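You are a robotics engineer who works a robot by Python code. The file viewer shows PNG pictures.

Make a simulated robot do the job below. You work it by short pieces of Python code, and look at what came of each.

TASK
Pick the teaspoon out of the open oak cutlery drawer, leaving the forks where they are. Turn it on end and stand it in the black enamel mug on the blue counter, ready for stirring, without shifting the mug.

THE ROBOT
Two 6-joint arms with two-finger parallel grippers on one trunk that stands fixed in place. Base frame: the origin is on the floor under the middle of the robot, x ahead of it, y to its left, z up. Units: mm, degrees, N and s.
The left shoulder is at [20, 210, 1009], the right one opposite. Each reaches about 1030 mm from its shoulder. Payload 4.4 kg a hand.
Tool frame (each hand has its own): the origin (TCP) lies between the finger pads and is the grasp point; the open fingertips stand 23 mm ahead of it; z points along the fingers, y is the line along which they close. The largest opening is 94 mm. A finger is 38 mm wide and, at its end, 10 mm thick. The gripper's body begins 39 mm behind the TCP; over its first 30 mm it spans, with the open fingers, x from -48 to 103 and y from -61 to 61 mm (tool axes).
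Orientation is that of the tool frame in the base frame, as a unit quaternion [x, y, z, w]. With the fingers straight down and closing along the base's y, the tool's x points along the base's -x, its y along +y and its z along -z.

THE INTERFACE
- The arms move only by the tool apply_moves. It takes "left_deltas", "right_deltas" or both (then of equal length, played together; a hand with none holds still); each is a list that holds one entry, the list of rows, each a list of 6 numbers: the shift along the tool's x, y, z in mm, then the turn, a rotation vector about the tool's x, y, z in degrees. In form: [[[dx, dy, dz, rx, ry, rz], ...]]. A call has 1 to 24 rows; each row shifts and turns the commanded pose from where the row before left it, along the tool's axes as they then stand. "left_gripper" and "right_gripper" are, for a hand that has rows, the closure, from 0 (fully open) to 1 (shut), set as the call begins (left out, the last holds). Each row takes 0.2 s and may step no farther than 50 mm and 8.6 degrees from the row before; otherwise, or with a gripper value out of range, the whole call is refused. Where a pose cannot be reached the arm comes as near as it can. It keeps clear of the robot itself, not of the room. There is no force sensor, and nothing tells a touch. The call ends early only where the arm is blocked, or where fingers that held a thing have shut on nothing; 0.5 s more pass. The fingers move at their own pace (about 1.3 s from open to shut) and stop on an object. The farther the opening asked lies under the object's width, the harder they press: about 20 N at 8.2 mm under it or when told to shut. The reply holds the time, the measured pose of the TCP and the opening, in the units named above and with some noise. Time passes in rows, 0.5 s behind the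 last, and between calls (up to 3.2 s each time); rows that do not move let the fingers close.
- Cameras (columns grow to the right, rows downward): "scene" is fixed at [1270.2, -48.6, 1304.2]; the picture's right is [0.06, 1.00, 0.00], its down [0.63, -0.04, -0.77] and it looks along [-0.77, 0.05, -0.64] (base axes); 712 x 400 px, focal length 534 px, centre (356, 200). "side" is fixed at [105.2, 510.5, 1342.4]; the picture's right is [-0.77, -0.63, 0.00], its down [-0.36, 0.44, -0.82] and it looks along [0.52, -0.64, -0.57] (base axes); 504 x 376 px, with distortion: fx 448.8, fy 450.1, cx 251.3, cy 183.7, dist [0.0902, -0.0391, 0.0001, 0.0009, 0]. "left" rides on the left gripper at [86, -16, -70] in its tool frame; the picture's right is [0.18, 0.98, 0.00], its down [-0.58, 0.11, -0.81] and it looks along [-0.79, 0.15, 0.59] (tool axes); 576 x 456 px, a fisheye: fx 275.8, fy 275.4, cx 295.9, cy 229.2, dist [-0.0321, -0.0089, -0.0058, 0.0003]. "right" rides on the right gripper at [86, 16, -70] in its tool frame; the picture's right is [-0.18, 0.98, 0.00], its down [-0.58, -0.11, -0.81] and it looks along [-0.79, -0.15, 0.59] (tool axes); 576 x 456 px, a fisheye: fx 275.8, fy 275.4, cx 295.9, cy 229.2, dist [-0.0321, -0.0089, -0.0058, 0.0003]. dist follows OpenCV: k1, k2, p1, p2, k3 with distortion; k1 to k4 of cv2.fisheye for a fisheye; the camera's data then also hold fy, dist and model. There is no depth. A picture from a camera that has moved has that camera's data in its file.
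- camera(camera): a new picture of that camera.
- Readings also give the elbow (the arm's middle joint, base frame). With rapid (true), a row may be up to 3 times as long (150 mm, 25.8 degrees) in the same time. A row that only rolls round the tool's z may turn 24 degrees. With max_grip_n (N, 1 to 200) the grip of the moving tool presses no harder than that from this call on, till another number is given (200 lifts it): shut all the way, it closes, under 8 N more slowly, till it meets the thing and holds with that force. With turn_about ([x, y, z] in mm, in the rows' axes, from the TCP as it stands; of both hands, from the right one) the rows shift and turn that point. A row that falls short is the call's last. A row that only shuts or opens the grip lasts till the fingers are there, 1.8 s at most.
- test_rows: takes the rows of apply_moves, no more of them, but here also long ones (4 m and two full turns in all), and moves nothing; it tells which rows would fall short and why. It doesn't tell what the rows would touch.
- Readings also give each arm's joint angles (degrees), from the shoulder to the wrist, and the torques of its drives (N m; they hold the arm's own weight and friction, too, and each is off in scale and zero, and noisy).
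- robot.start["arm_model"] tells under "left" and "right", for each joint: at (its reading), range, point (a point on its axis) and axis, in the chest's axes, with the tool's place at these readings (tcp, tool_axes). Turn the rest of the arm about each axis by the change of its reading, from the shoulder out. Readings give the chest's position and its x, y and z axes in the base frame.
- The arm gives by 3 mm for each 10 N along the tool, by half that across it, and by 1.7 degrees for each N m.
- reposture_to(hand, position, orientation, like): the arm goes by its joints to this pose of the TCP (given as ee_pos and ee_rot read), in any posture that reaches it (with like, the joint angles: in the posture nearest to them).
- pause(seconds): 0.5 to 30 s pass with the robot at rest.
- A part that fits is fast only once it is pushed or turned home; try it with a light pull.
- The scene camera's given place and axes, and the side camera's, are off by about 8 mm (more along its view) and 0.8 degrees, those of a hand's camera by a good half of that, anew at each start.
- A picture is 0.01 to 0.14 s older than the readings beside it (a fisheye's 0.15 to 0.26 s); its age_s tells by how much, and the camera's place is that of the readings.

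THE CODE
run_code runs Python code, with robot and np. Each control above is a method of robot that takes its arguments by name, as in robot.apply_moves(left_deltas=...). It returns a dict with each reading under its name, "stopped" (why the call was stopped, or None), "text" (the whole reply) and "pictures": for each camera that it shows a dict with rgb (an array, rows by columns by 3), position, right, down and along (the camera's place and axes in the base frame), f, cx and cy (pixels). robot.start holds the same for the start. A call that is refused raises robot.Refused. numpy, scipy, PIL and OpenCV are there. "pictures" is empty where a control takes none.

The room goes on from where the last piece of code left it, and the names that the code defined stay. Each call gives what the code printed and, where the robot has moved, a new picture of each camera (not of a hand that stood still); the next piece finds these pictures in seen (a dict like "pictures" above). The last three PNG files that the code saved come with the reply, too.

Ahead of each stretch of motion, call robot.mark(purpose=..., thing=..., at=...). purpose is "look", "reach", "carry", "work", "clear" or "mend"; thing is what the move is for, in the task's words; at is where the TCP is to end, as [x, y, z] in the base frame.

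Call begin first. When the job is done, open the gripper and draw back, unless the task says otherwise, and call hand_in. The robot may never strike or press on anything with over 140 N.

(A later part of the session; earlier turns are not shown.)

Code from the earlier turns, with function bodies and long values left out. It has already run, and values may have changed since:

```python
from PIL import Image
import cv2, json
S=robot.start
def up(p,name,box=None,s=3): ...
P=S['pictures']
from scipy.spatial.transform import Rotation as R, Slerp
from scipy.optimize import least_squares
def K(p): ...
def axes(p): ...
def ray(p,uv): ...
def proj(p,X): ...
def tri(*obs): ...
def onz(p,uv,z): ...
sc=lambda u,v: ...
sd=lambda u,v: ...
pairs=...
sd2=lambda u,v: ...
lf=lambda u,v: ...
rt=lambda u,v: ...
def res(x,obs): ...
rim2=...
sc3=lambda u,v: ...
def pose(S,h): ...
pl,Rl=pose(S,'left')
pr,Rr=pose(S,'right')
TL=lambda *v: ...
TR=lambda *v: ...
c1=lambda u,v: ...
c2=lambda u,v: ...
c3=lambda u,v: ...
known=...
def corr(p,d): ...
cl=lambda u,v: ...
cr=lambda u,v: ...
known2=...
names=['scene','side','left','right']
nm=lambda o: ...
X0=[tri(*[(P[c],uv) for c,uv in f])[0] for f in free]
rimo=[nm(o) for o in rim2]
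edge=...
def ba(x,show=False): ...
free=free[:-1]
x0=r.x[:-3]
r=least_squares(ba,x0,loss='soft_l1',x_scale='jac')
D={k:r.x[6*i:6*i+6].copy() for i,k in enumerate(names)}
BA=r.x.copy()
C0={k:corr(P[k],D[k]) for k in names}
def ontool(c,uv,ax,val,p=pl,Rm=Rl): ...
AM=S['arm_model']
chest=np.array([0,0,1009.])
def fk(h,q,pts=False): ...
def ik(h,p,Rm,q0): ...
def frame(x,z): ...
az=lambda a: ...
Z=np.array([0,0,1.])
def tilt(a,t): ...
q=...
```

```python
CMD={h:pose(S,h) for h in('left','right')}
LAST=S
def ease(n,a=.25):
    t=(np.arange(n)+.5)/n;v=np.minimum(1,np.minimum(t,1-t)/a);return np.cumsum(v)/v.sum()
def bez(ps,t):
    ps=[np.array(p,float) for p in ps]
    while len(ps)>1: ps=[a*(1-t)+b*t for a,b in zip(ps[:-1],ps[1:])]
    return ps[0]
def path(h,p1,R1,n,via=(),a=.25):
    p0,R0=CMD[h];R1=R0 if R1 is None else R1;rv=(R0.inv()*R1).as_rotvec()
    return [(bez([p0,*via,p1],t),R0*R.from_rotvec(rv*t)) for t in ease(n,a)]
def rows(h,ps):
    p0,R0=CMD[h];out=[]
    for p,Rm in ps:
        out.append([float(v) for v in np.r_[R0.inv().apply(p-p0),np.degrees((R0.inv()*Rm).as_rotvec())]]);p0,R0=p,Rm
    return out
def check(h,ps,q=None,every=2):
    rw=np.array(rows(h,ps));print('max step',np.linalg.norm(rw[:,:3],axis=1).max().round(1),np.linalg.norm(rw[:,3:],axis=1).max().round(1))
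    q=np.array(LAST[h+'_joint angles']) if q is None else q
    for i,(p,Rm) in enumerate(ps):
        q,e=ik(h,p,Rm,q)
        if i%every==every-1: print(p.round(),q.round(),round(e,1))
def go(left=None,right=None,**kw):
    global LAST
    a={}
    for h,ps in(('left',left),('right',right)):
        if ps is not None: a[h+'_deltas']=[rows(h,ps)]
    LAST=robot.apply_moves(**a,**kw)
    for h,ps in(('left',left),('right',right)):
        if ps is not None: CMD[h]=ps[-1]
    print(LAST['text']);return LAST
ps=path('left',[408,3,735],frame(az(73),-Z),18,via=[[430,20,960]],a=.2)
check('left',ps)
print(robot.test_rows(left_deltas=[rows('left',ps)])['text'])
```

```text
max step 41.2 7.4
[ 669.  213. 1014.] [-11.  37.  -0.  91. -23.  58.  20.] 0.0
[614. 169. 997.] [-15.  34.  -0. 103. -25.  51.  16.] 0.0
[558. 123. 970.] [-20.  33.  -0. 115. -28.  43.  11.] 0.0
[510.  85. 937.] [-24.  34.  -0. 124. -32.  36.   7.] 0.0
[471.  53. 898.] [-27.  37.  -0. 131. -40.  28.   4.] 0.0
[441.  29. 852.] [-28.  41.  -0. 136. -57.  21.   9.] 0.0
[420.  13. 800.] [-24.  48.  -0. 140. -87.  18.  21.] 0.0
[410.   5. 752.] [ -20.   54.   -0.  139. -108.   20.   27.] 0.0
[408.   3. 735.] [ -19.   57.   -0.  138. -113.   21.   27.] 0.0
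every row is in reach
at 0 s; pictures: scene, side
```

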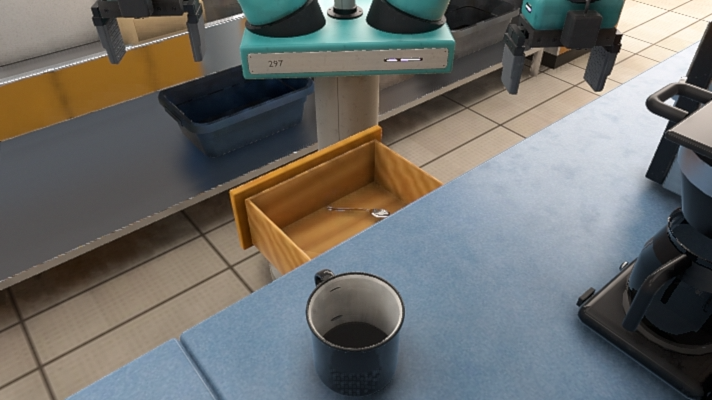

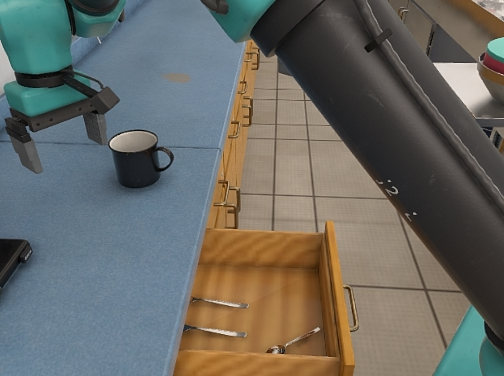

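```python
def jpath(h,q0,q1,p1,R1,n,a=.25,start=None):
    # joint-interpolated path, with the model's small end errors blended out
    p0,R0=start or CMD[h];(a0,b0),(a1,b1)=fk(h,q0),fk(h,q1);out=[]
    for t in ease(n,a):
        p,Rm=fk(h,q0+(q1-q0)*t)
        out.append((p+(1-t)*(p0-a0)+t*(p1-a1),R.from_rotvec((1-t)*(R0*b0.inv()).as_rotvec()+t*(R1*b1.inv()).as_rotvec())*Rm))
    return out
q=np.array(S['left_joint angles'])
for p,Rm in ps: q,e=ik('left',p,Rm,q)
pH=np.array([740,-70,930.]);RH=frame(-Z,az(-65))
qH,e=ik('left',pH,RH,np.array([-10.56,60.12,0,99.72,-60.52,-60.75,9.63]))
js=jpath('left',q,qH,pH,RH,18,start=ps[-1])
for p,Rm in js: print(p.round(),Rm.apply([0,0,1]),(p+Rm.apply([105,-16,-65])).round())
print(robot.test_rows(left_deltas=[rows('left',ps[3::4]+[ps[-1]]+js)])['text'])
```

```text
[409.   2. 735.] [-0.01 -0.01 -1.  ] [424. 107. 799.]
[414.  -2. 734.] [-0.02 -0.03 -1.  ] [428. 105. 795.]
[422. -10. 734.] [-0.05 -0.08 -1.  ] [433. 101. 789.]
[434. -20. 734.] [-0.07 -0.15 -0.99] [442.  94. 782.]
[452. -34. 737.] [-0.1  -0.25 -0.96] [454.  85. 774.]
[472. -48. 742.] [-0.1  -0.35 -0.93] [467.  74. 767.]
[495. -62. 750.] [-0.09 -0.45 -0.89] [482.  62. 762.]
[519. -74. 761.] [-0.07 -0.55 -0.83] [500.  49. 759.]
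[546. -84. 775.] [-0.03 -0.65 -0.76] [519.  36. 759.]
[574. -92. 791.] [ 0.03 -0.73 -0.68] [541.  24. 761.]
[604. -98. 810.] [ 0.09 -0.81 -0.59] [565.  12. 765.]
[633. -99. 832.] [ 0.16 -0.86 -0.48] [590.   1. 772.]
[663. -97. 856.] [ 0.23 -0.9  -0.36] [617.  -7. 782.]
[692. -91. 881.] [ 0.3  -0.92 -0.24] [646. -14. 795.]
[714. -83. 902.] [ 0.36 -0.92 -0.14] [669. -17. 807.]
[729. -76. 918.] [ 0.4  -0.92 -0.06] [685. -18. 817.]
[737. -72. 927.] [ 0.42 -0.91 -0.02] [695. -18. 823.]
[740. -70. 930.] [ 0.42 -0.91  0.  ] [698. -18. 825.]
every row is in reach
at 0 s; pictures: scene, side
```

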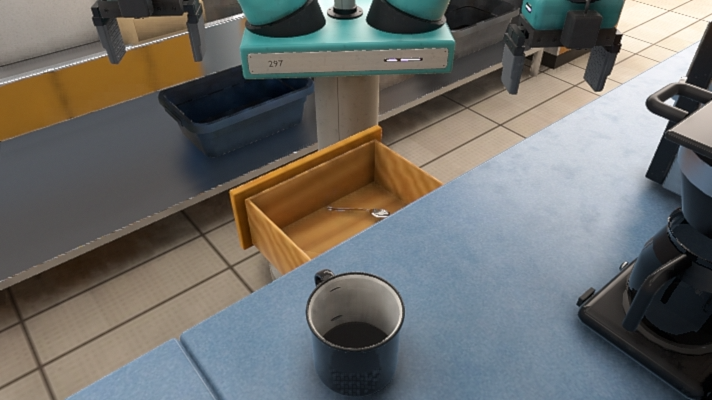

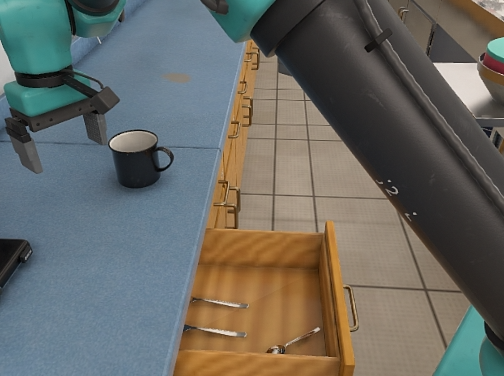

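```python
robot.mark(purpose='reach',thing='teaspoon',at=[406,2,577])
ps=path('left',[408,2,700],frame(az(73),-Z),18,via=[[425,15,960]],a=.2)
check('left',ps,every=6)
o=go(left=ps,left_gripper=0.62)
```

```text
max step 42.1 7.4
[555. 121. 967.] [-20.  33.  -0. 115. -28.  43.  12.] 0.0
[439.  27. 835.] [-26.  43.  -0. 137. -65.  20.  16.] 0.0
[408.   2. 700.] [ -16.   61.   -0.  136. -121.   22.   33.] 0.0
t: 4.1
left_ee_pos: [408.3, 0.8, 700.4]
left_ee_rot: [0.804, 0.594, 0.0, -0.001]
left_grip_width: 35.7
left_joint angles: [-16.3, 61.3, 0.0, 136.4, -120.5, 22.6, 32.8]
left_joint torques: [-8.92, -29.13, -1.55, 0.92, -0.24, -0.37, 0.12]
left_elbow: [431.7, 159.7, 1226.7]
right_ee_pos: [605.8, -265.0, 1033.9]
right_ee_rot: [-0.001, 1.0, 0.0, 0.0]
right_grip_width: 94.0
right_joint angles: [-8.1, 27.7, 0.0, 102.6, -24.4, 55.2, 23.1]
right_joint torques: [-10.35, -24.03, -0.24, -10.03, -0.85, -0.16, 0.09]
right_elbow: [268.8, -315.1, 1390.8]
left joints allow a turn about the tool's z of: [200.0, -140.0]
chest position: [0.7, 0.8, 1009.2]
chest axes: [[1.0, 0.0, 0.0], [0.0, 1.0, 0.0], [0.0, 0.0, 1.0]]
at 4 s; pictures: scene, left, side
```

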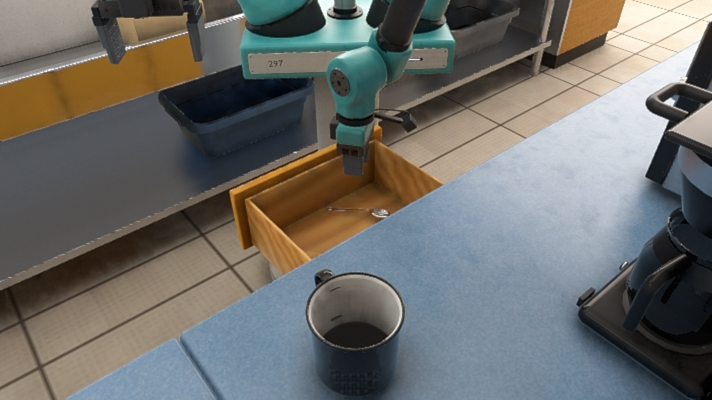

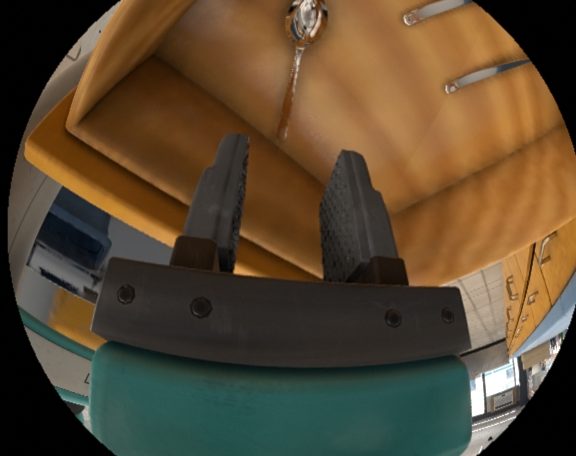

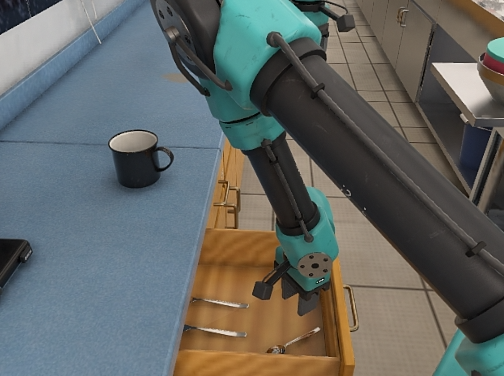

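```python
P1=dict(seen);S1=LAST
print({a:b for a,b in P1['left'].items() if a!='rgb'})
up(P1['left'],'a.png',(210,0,390,220),5)
up(P1['left'],'b.png',(20,0,560,300),2.5)
up(P1['scene'],'c.png',(310,50,430,230),6)
```

```text
{'position': array([416.5,  88.1, 769.5]), 'right': array([ 0.99, -0.11,  0.  ]), 'down': array([-0.07, -0.59,  0.8 ]), 'along': array([-0.09, -0.8 , -0.59]), 'f': 275.8, 'cx': 295.9, 'cy': 229.2, 'fy': 275.4, 'dist': array([-0.03, -0.01, -0.01,  0.  ]), 'model': 'fisheye', 'age_s': 0.234}
at 4 s; pictures: a.png, b.png, c.png
```

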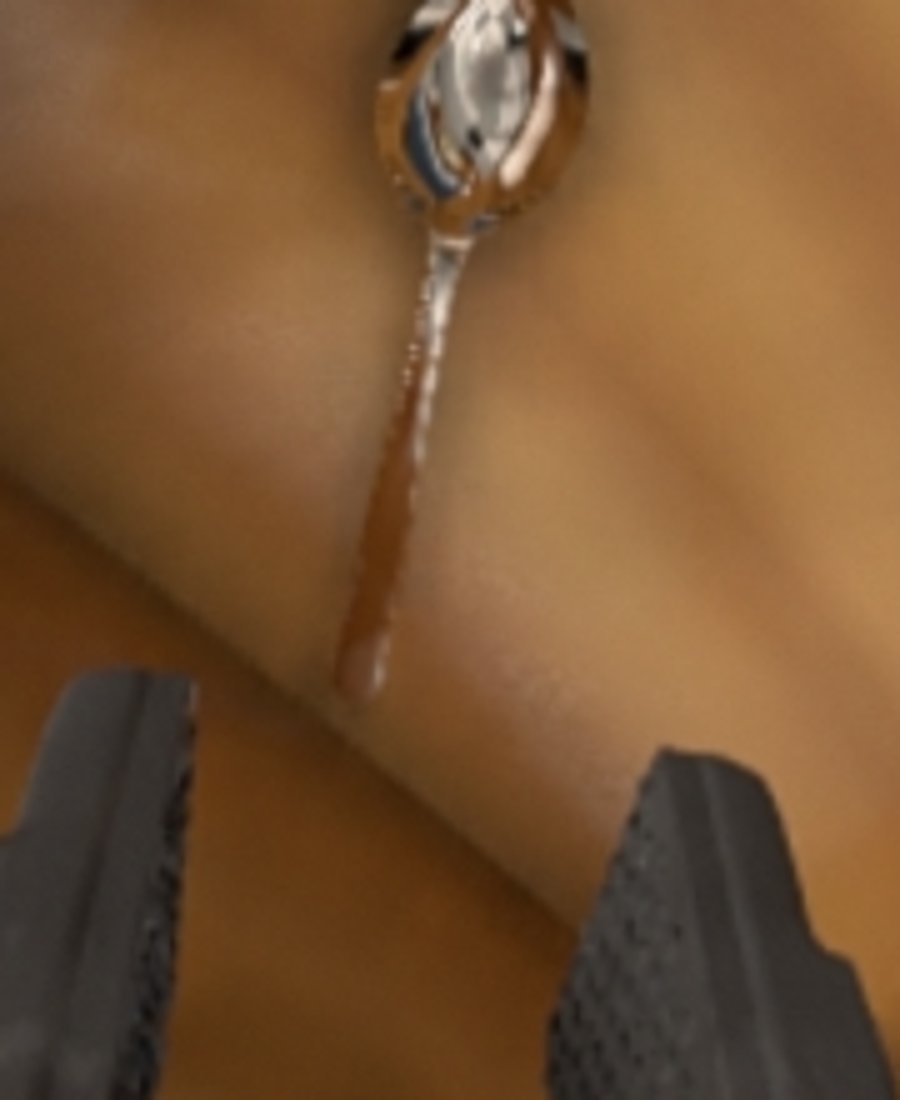

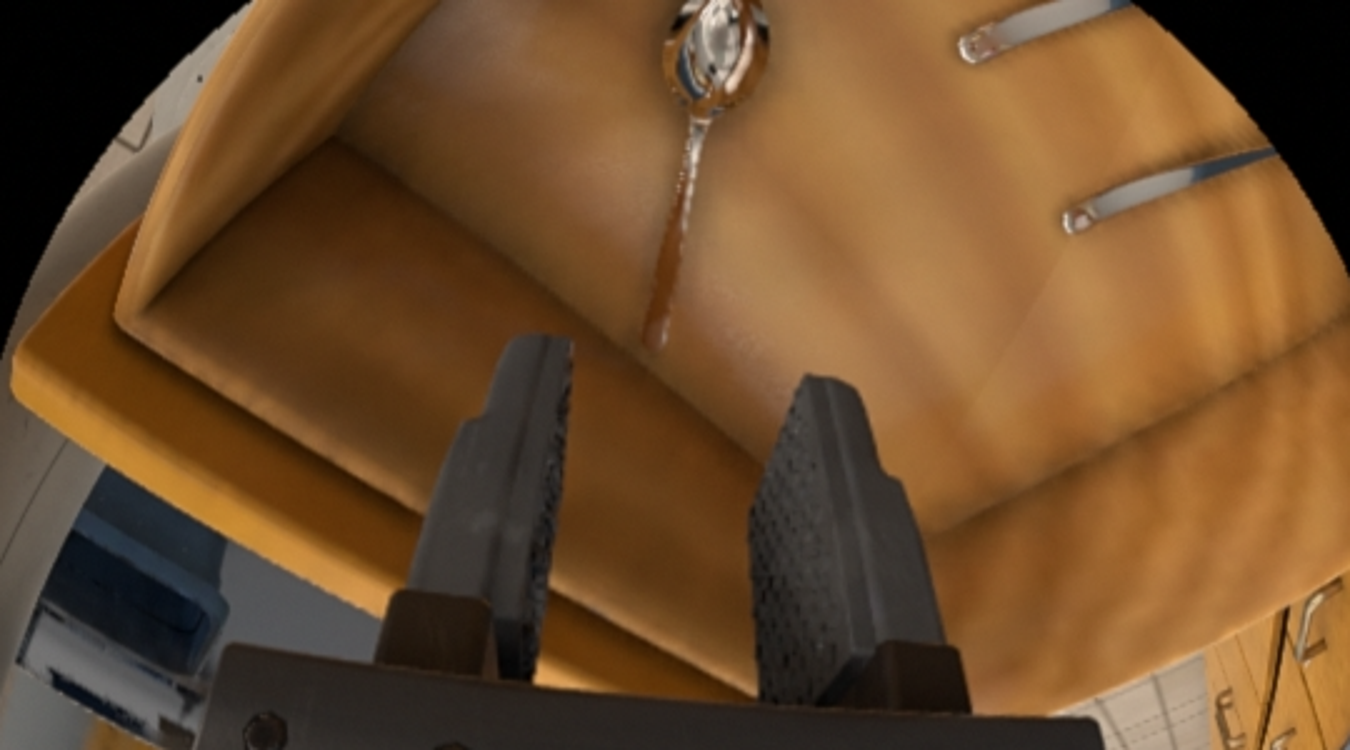

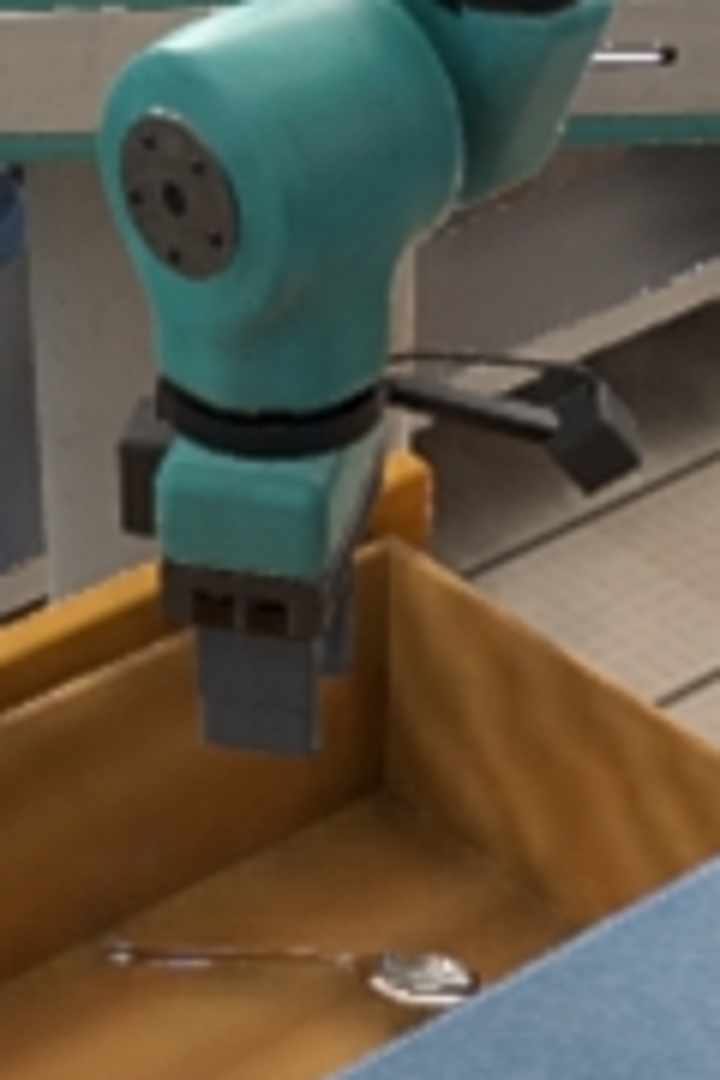

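```python
p1,R1=pose(S1,'left');T1=lambda *v:p1+R1.apply(v)
la=lambda u,v:('L1',(210+u/5,v/5));lb=lambda u,v:('L1',(20+u/2.5,v/2.5));s4=lambda u,v:('scene',(310+u/6,50+v/6))
w=35.7/2
known3=[(la(194,678),T1(19,-w,23)),(la(664,746),T1(19,w,23)),(la(547,1025),T1(-19,w,23)),(s4(203,745),T1(-19,w+10,23)),(s4(318,754),T1(19,w+10,23))]
more={0:lb(135,320),4:lb(12,392),5:lb(15,355),6:la(355,702),7:la(453,235)}
free2=[[nm(sc(657,288)),lb(336,136),s4(383,790)],[nm(sd(445,530)),lb(1062,222)],[nm(sd(434,673)),lb(958,50)]]
def ba2(x,show=False):
    a=ba(x[:-9],False);C={k:corr(P[k],x[6*i:6*i+6]) for i,k in enumerate(names)};C['L1']=corr(P1['left'],x[12:18])
    Xs=x[38:-9].reshape(-1,3)
    o1=np.concatenate([(proj(C[c],X)[0]-uv)/(2 if c=='L1' else .7) for (c,uv),X in known3])
    o2=np.concatenate([(proj(C[c],Xs[i])[0]-uv)/1.5 for i,(c,uv) in more.items()])
    o3=np.concatenate([(proj(C[c],X)[0]-uv) for f,X in zip(free2,x[-9:].reshape(3,3)) for c,uv in f])
    if show: print(o1,o2,o3,sep='\n')
    return np.r_[a,o1,o2,o3]
r=least_squares(ba2,np.r_[BA,291,50,550,537,-7,553,494,53,553],loss='soft_l1',x_scale='jac');ba2(r.x,True);BA2=r.x.copy()
print(r.x[:24].reshape(4,6));print(r.x[31:38]);print(r.x[38:].reshape(-1,3))
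D={k:r.x[6*i:6*i+6].copy() for i,k in enumerate(names)}
C0={k:corr(P[k],D[k]) for k in names};C0['L1']=corr(P1['left'],D['left'])
O=lambda o,z:onz(C0[o[0]],o[1],z)
for z in(548,551,554):
    print(z,'front',[O(o,z) for o in[la(0,462),la(340,735),la(575,930),nm(sc(290,472)),nm(sc3(0,250)),nm(sc3(490,0))]],'side',O(lb(425,10),z),O(s4(560,915),z))
print('widths',[np.linalg.norm(O(a,z)-O(b,z)).round(1) for a,b,z in[(la(336,680),la(386,688),556),(la(366,530),la(413,537),560),(la(405,380),la(438,385),565),(la(424,280),la(455,285),567),(la(375,110),la(588,130),561)]])
print('bowl tip',O(nm(sc3(902,285)),560))
print('cam',[ontool(*s4(*uv),1,y,p1,R1) for uv,y in [((588,495),-5),((636,468),-8),((645,455),-30),((600,420),-8),((605,380),-30)]])
```

```text
[ 2.48  0.6   0.24  0.43  0.31  2.49 -0.08 -1.13 -0.75  0.63]
[-0.31  0.22  0.01  0.1  -0.06 -0.56 -0.02 -0.29 -0.08  0.38]
[ 0.07 -0.04  0.    0.23  0.49  0.3  -0.03 -0.04 -0.02 -0.01 -0.17 -0.09 -0.07  0.02]
[[ 6.79 -2.28 -6.65 -0.24 -0.48  0.02]
 [-2.31 -0.62 11.44  0.23  0.15 -0.13]
 [ 3.28  0.46  7.2   0.05  0.12  0.22]
 [-0.35 -4.15 -6.74 -0.09  0.32  0.34]]
[894.51 -25.62 836.57  55.51   0.63 532.47 734.88]
[[ 296.31   47.38  662.64]
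 [ 483.38 -206.04  663.77]
 [ 478.87 -241.95  683.42]
 [ 489.88 -232.45  683.86]
 [ 264.71   55.7   682.92]
 [ 276.92   63.99  683.43]
 [ 390.05  -62.58  555.33]
 [ 417.24   28.17  567.87]
 [ 844.35 -254.45  731.71]
 [ 300.05   47.25  552.55]
 [ 537.41   -8.64  560.93]
 [ 494.84   50.33  560.28]]
548 front [array([336. ,  -5.3, 548. ]), array([384.9, -75.7, 548. ]), array([ 428.1, -134.8,  548. ]), array([ 440.4, -157.6,  548. ]), array([389.1, -89.6, 548. ]), array([321.6,   3.3, 548. ])] side [340.1  81.3 548. ] [372.3 106.3 548. ]
551 front [array([337.1,  -4.1, 551. ]), array([385.4, -73.5, 551. ]), array([ 428. , -131.8,  551. ]), array([ 443.7, -157.1,  551. ]), array([392.6, -89.4, 551. ]), array([325.3,   3.1, 551. ])] side [341.2  81.3 551. ] [375.8 105.7 551. ]
554 front [array([338.2,  -2.9, 554. ]), array([385.9, -71.3, 554. ]), array([ 427.9, -128.9,  554. ]), array([ 447. , -156.7,  554. ]), array([396.1, -89.2, 554. ]), array([329.1,   2.9, 554. ])] side [342.3  81.3 554. ] [379.4 105.1 554. ]
widths [np.float64(9.2), np.float64(7.8), np.float64(5.0), np.float64(4.5), np.float64(30.0)]
bowl tip [422.   71.5 560. ]
cam [array([ 98.6,  -5. , -69.2]), array([112.5,  -8. , -79.2]), array([112.4, -30. , -70.6]), array([100.4,  -8. , -94.7]), array([ 98.1, -30. , -95.8])]
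at 4 s; pictures: none, as the robot has not moved
```

```python
robot.mark(purpose='reach',thing='teaspoon',at=[409,1,579])
RG=frame(az(73.3),-Z)
ps=path('left',[409,1.5,579],RG,9,a=.35)
o=go(left=ps)
```

```text
t: 6.2
left_ee_pos: [408.6, 0.7, 584.8]
left_ee_rot: [0.803, 0.595, 0.002, -0.007]
left_grip_width: 35.7
left_joint angles: [-9.6, 76.2, 0.0, 127.2, -131.7, 27.9, 38.7]
left_joint torques: [-7.13, -24.57, -1.96, 0.38, -0.01, -0.12, 0.12]
left_elbow: [477.2, 162.1, 1103.6]
right_ee_pos: [605.6, -265.0, 1034.0]
right_ee_rot: [-0.001, 1.0, 0.0, 0.0]
right_grip_width: 94.0
right_joint angles: [-8.1, 27.7, 0.0, 102.5, -24.4, 55.2, 23.1]
right_joint torques: [-10.16, -23.74, -0.21, -10.03, -0.85, -0.16, 0.08]
right_elbow: [268.8, -315.1, 1390.8]
left joints allow a turn about the tool's z of: [210.0, -130.0]
chest position: [0.5, 0.8, 1009.2]
chest axes: [[1.0, -0.0001, 0.0002], [0.0001, 1.0, 0.0], [-0.0002, 0.0, 1.0]]
at 6 s; pictures: scene, left, side
```

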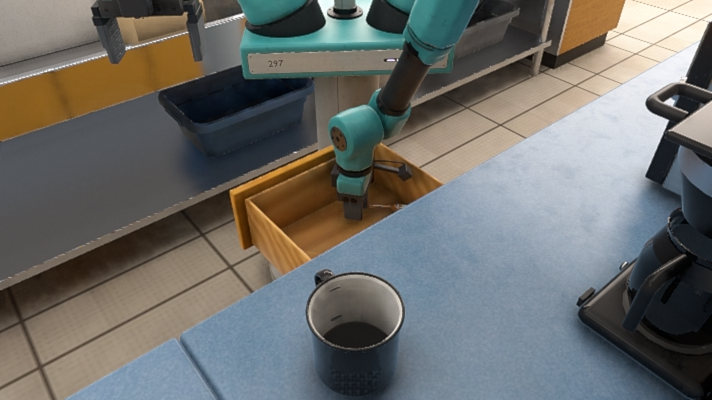

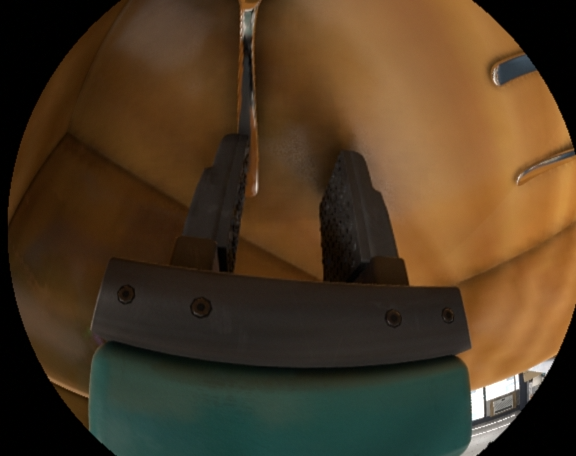

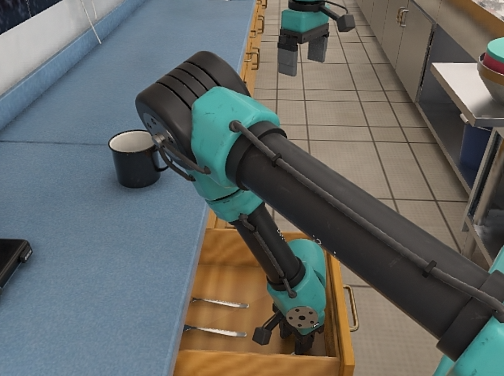

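```python
P2=dict(seen);S2=LAST
up(P2['left'],'a.png',(150,0,450,300),3.5)
up(P2['side'],'b.png',(160,200,380,376),5)
up(P2['scene'],'c.png',(310,130,450,240),8)
```

```text
at 6 s; pictures: a.png, b.png, c.png
```

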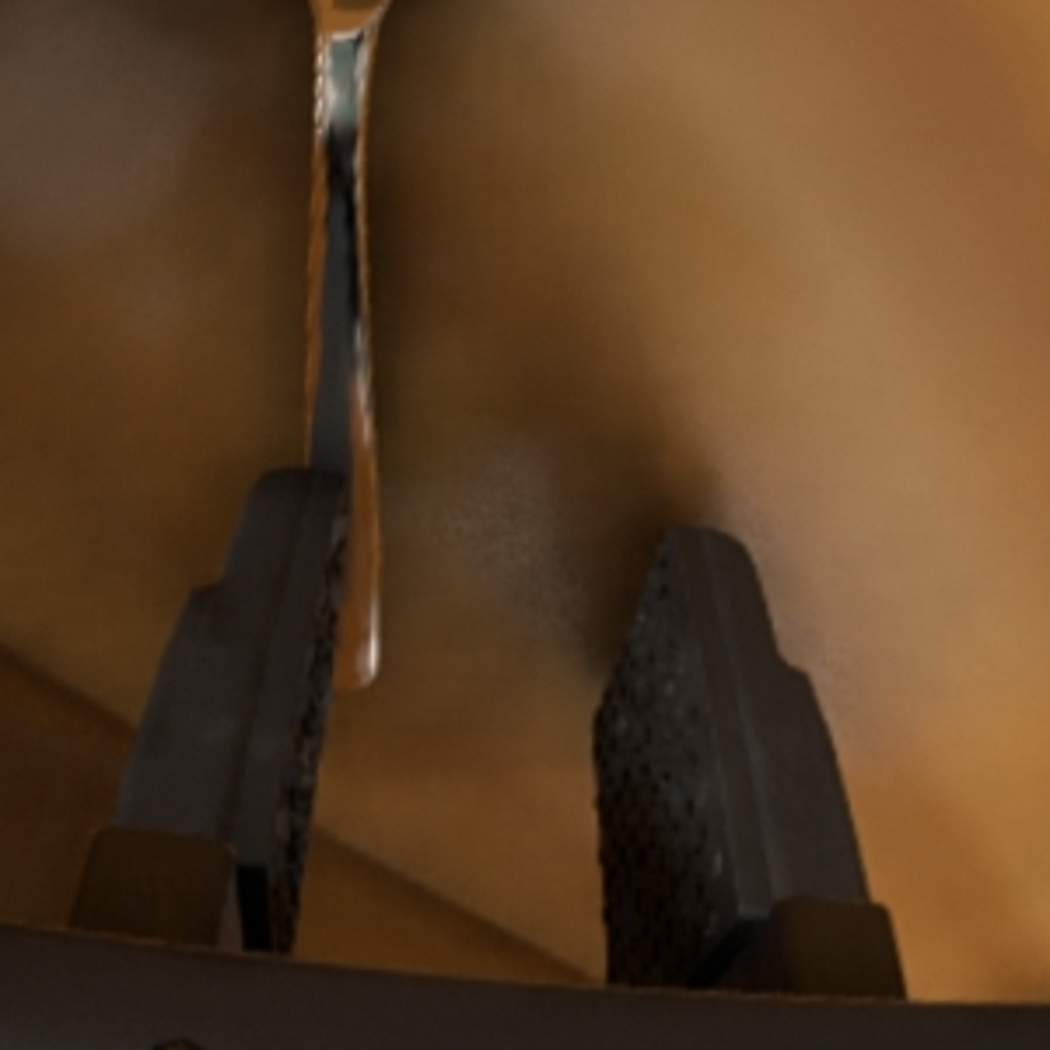

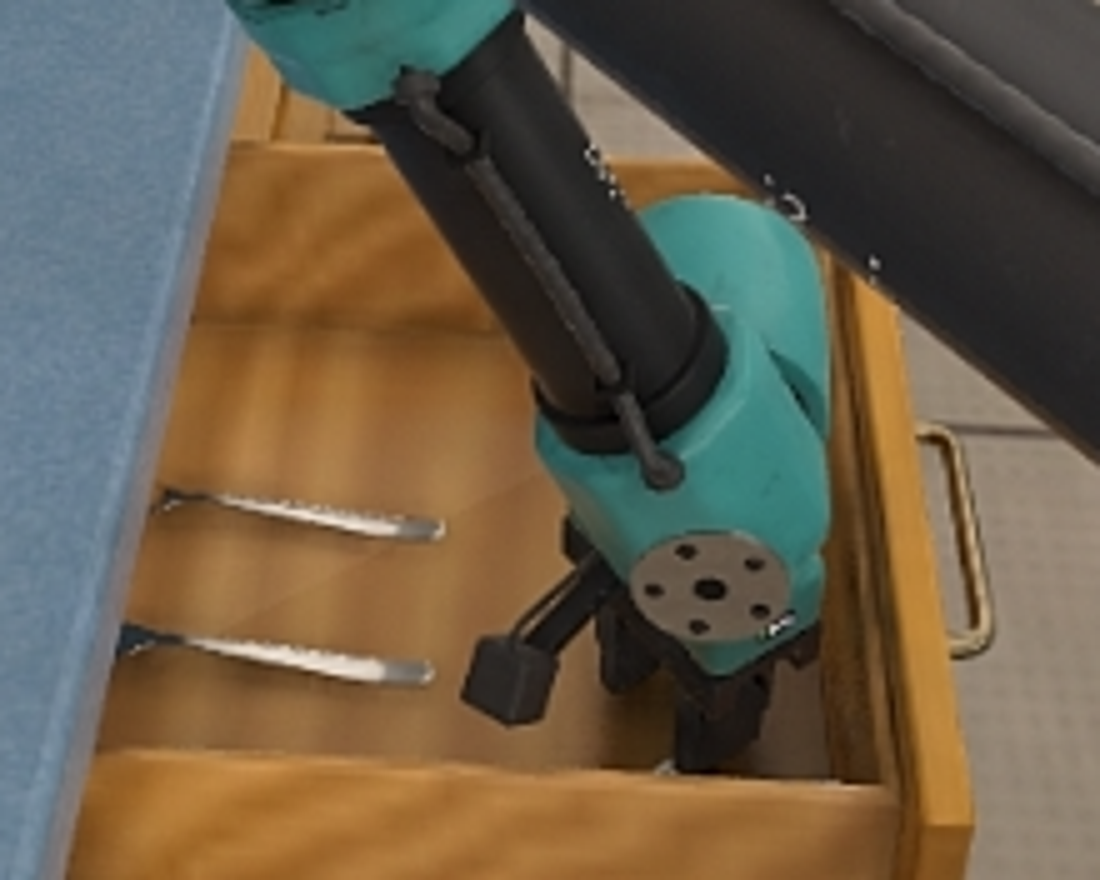

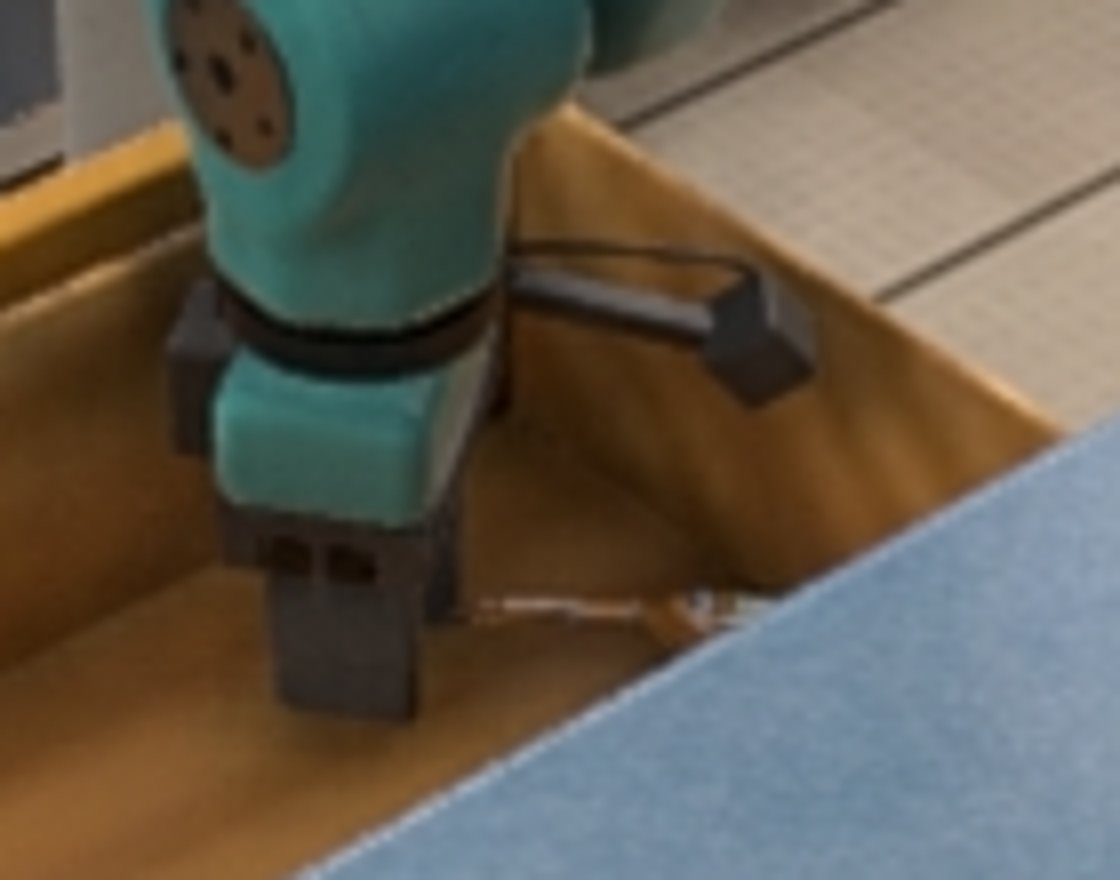

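```python
C0['L2']=corr(P2['left'],D['left'])
l2=lambda u,v:('L2',(150+u/3.5,v/3.5));s5=lambda u,v:('scene',(310+u/8,130+v/8))
TT=lambda *os:tri(*[(C0[c],uv) for c,uv in os])
print('neck',TT(l2(347,33),s5(645,610)))
print('corner',TT(('L2',(69,132)),lb(336,136)),TT(('L2',(69,132)),lb(336,136),s4(383,790)))
print('forks',TT(('L2',(492,75)),lb(958,50)),TT(('L2',(516,180)),lb(1062,222)))
for z in(553,556,559): print('tip',O(l2(352,688),z))
for z in(565,568,571): print('neck',O(l2(347,33),z),O(s5(645,610),z))
for z in(550,553,556): print('front',[O(o,z) for o in[l2(0,645),l2(135,727),l2(320,828),l2(590,980)]])
c0=np.array([297.5,47.4,0]);av=np.array([.592,-.806,0]);bv=np.array([.806,.592,0])
ab=lambda X:np.array([(X-c0)@av,(X-c0)@bv,X[2]]).round(1)
for z in(550,553,556): print(z,'front b',[ab(O(o,z))[1] for o in[l2(0,645),l2(135,727),l2(320,828),l2(590,980),la(0,462),la(340,735),la(575,930)]])
p2,R2=pose(S2,'left')
print([(p2+R2.apply(v)).round(1) for v in[(19,-18,23),(-19,-18,23),(19,28,23),(-19,28,23)]])
print(ab(O(l2(352,688),556)),ab(O(l2(347,33),568)))
```

```text
neck (array([407.5,  74.5, 568.3]), [0.9, 0.9])
corner (array([301.5,  48.8, 555.3]), [0.9, 0.9]) (array([299. ,  47.5, 552.6]), [1.6, 1.0, 1.3])
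forks (array([495.6,  51.6, 559.7]), [1.5, 1.5]) (array([540.1,  -9.2, 557.6]), [1.2, 1.2])
tip [386.9 -17.4 553. ]
tip [388.  -14.4 556. ]
tip [389.  -11.4 559. ]
neck [407.2  75.1 565. ] [403.3  74.2 565. ]
neck [407.7  75.3 568. ] [406.8  73.7 568. ]
neck [408.2  75.6 571. ] [410.3  73.2 571. ]
front [array([330.6,  -1.9, 550. ]), array([346.6, -24.4, 550. ]), array([371. , -56.1, 550. ]), array([ 417.7, -123.3,  550. ])]
front [array([333.3,   0.6, 553. ]), array([348.8, -21.3, 553. ]), array([372.5, -52. , 553. ]), array([ 417.8, -117.3,  553. ])]
front [array([336.,   3., 556.]), array([351. , -18.1, 556. ]), array([374. , -47.9, 556. ]), array([ 418. , -111.2,  556. ])]
550 front b [np.float64(-2.5), np.float64(-2.9), np.float64(-2.0), np.float64(-4.2), np.float64(0.9), np.float64(-1.3), np.float64(-1.4)]
553 front b [np.float64(1.1), np.float64(0.7), np.float64(1.6), np.float64(-0.5), np.float64(2.5), np.float64(0.3), np.float64(0.1)]
556 front b [np.float64(4.7), np.float64(4.3), np.float64(5.2), np.float64(3.2), np.float64(4.1), np.float64(2.1), np.float64(1.8)]
[array([396.8,  24.4, 562.2]), array([385.7, -11.9, 561.7]), array([440.8,  11. , 561.8]), array([429.7, -25.3, 561.3])]
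[103.4  36.4 556. ] [ 42.8 105.3 568. ]
at 6 s; pictures: none, as the robot has not moved
```

```python
print('tines',[ab(O(nm(rt(*uv)),558)) for uv in[(522,238),(615,182),(699,137)]],'ends',ab(np.array([495.6,51.6,559])),ab(np.array([540,-9,558.])))
import itertools
box=lambda xs,ys,zs:np.array(list(itertools.product(xs,ys,zs)),float)
camb=np.array([np.array([86,-16,-70])+i*np.array([.79,-.15,-.59])+j*np.array([.18,.98,0])+k*np.array([-.58,.11,-.81]) for i in(0,24) for j in(-11,11) for k in(-11,11)])
parts={'body':box((-26,26),(-48,48),(-39,-92)),'box':box((-48,-26),(-16,16),(-46,-81)),'cam':camb}
tip=np.array([388,-14.4,556.]);u=az(77.6);wv=az(77.6-90)
for s,lat,phi,rho in[(20,8,72,0),(20,8,72,3),(20,6,71,3),(20,10,73.3,2),(21,4,70,4),(18,8,73,3)]:
    Rm=frame(az(phi),-Z)*R.from_rotvec([np.radians(rho),0,0]);p=tip+s*u+lat*wv;p[2]=577
    print(s,lat,phi,rho,p,{k:np.min([ab(X)[:2] for X in p+Rm.apply(v)],axis=0).tolist() for k,v in parts.items()},'bowl tip',ab(p+Rm.apply([137-s,0,17])))
# overlay of the model on the fixed pictures, and mug circles
def overlay(p,c,pts,name,boxx,s):
    im=np.array(Image.fromarray(np.asarray(p['rgb']).astype(np.uint8)).crop(boxx).resize((int((boxx[2]-boxx[0])*s),int((boxx[3]-boxx[1])*s)),Image.BICUBIC))
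    for X,col in pts:
        for uv in proj(c,X): cv2.circle(im,(int((uv[0]-boxx[0])*s),int((uv[1]-boxx[1])*s)),2,col,-1)
    Image.fromarray(im).save(name)
overlay(P2['scene'],C0['scene'],[(p2+R2.apply(v),(255,0,0)) for v in parts.values()],'a.png',(310,130,450,240),8)
t=np.linspace(0,2*np.pi,60);M=np.array([894.5,-25.6])
circ=lambda r,z:np.c_[M[0]+r*np.cos(t),M[1]+r*np.sin(t),z+0*t]
cs=[(circ(55.5,836.5),(255,0,0)),(circ(49,734.5),(0,255,0)),(circ(47,757),(255,255,0))]
overlay(P['scene'],C0['scene'],cs,'b.png',(290,255,420,400),7)
overlay(P['side'],C0['side'],cs[:2],'c.png',(95,115,185,200),10)
```

```text
tines [array([202.1, 346. , 558. ]), array([120.7, 346. , 558. ]), array([ 37. , 347.3, 558. ])] ends [113.9 162.2 559. ] [189.  162.1 558. ]
20 8 72 0 [400.11   3.42 577.  ] {'body': [42.0, 7.5], 'box': [98.4, 8.3], 'cam': [6.7, 104.8]} bowl tip [ 27.9 151.7 560. ]
20 8 72 3 [400.11   3.42 577.  ] {'body': [43.8, 8.8], 'box': [100.3, 9.8], 'cam': [10.0, 107.2]} bowl tip [ 27.2 151.2 560. ]
20 6 71 3 [398.15   3.85 577.  ] {'body': [42.2, 7.8], 'box': [98.3, 8.2], 'cam': [9.7, 107.0]} bowl tip [ 27.3 151.  560. ]
20 10 73.3 2 [402.06   2.99 577.  ] {'body': [44.8, 9.2], 'box': [101.9, 11.0], 'cam': [8.8, 106.3]} bowl tip [ 26.8 151.1 560. ]
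21 4 70 4 [396.42   5.25 577.  ] {'body': [40.5, 8.1], 'box': [96.3, 7.8], 'cam': [10.0, 108.3]} bowl tip [ 27.2 150.6 560. ]
18 8 73 3 [399.68   1.46 577.  ] {'body': [45.2, 6.9], 'box': [102.2, 8.6], 'cam': [10.0, 104.6]} bowl tip [ 25.7 150.  560. ]
at 6 s; pictures: a.png, b.png, c.png
```

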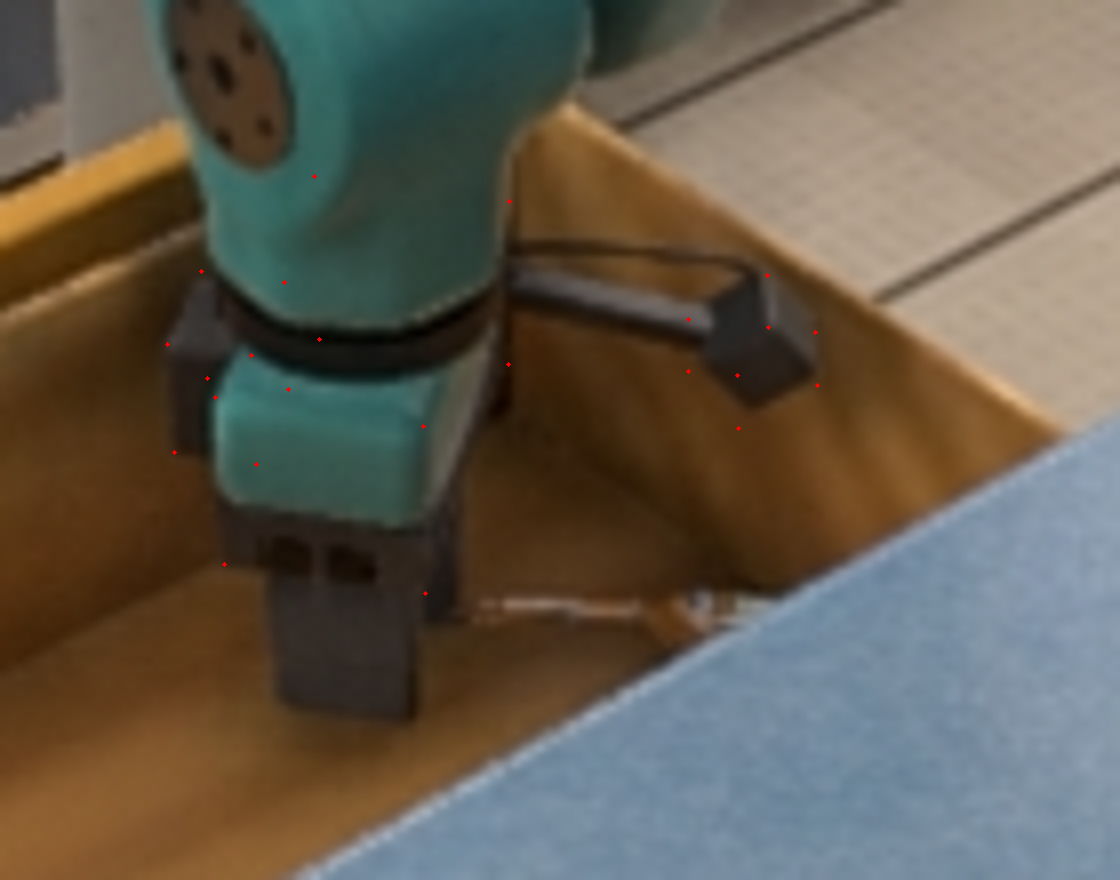

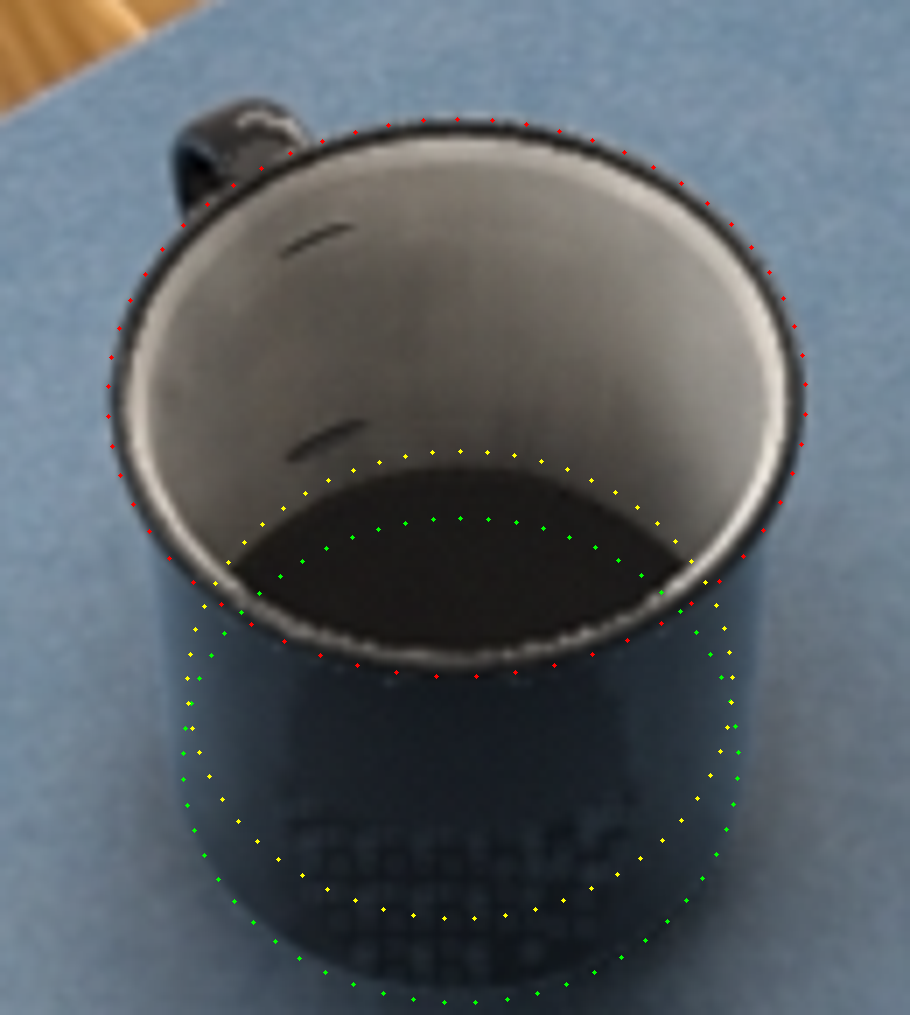

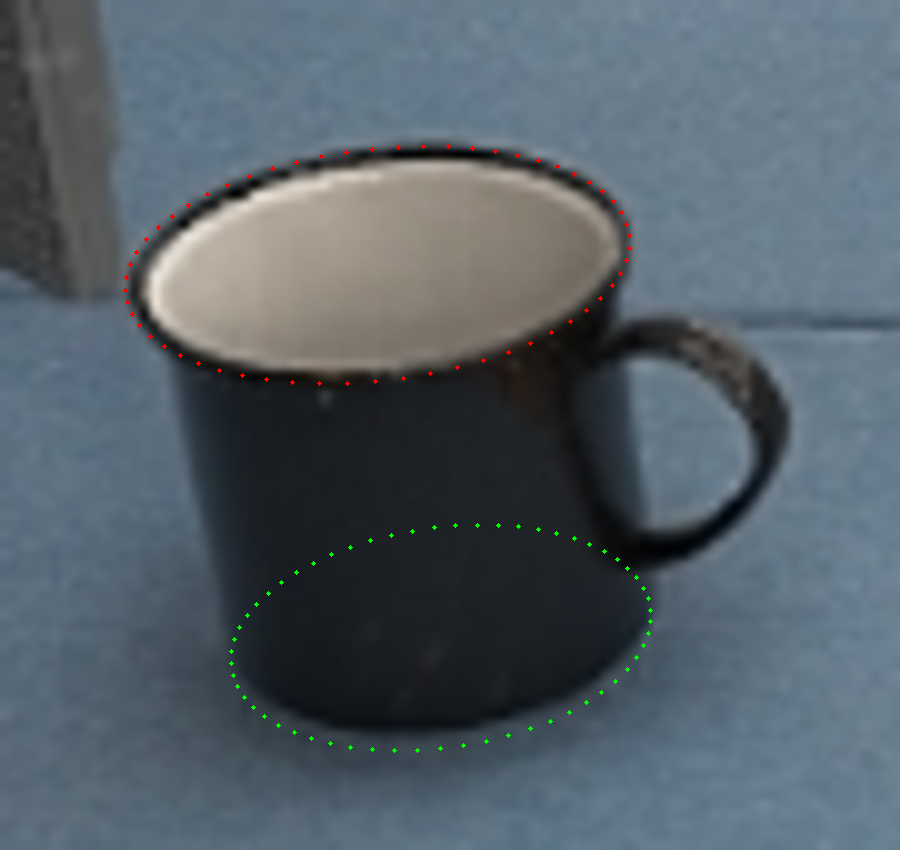

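```python
robot.mark(purpose='mend',thing='teaspoon',at=[400.3,3.5,577])
RG=frame(az(72),-Z)*R.from_rotvec([np.radians(2),0,0])
ps=path('left',[400.3,3.5,591],RG,6,via=[[409,1.5,597],[408,1.7,594]],a=.25)
for p,_ in ps: print(p)
o=go(left=ps,left_gripper=0.62)
P3={k:robot.camera(camera=k)['pictures'][k] for k in('left','scene')}
up(P3['left'],'a.png',(150,0,450,300),3.5)
up(P3['scene'],'c.png',(310,130,450,240),8)
```

```text
[408.98   1.5  582.54]
[408.62   1.58 589.78]
[407.54   1.83 592.88]
[405.39   2.32 593.08]
[401.85   3.14 591.64]
[400.3   3.5 591. ]
t: 7.9
left_ee_pos: [400.3, 3.6, 591.2]
left_ee_rot: [0.81, 0.587, -0.01, -0.013]
left_grip_width: 35.4
left_joint angles: [-9.7, 75.4, 0.0, 128.5, -130.9, 26.9, 37.0]
left_joint torques: [-9.93, -31.57, -1.68, 2.72, -0.38, -0.36, 0.19]
left_elbow: [475.2, 163.2, 1110.0]
right_ee_pos: [605.8, -264.9, 1033.9]
right_ee_rot: [-0.001, 1.0, 0.0, 0.0]
right_grip_width: 94.0
right_joint angles: [-8.1, 27.7, 0.0, 102.5, -24.4, 55.2, 23.1]
right_joint torques: [-10.39, -24.14, -0.38, -10.2, -0.86, -0.16, 0.06]
right_elbow: [270.9, -312.0, 1392.4]
left joints allow a turn about the tool's z of: [210.0, -130.0]
chest position: [0.7, 0.8, 1009.2]
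chest axes: [[1.0, 0.0, 0.0], [0.0, 1.0, 0.0], [0.0, 0.0, 1.0]]
at 8 s; pictures: scene, left, side, a.png, c.png
```

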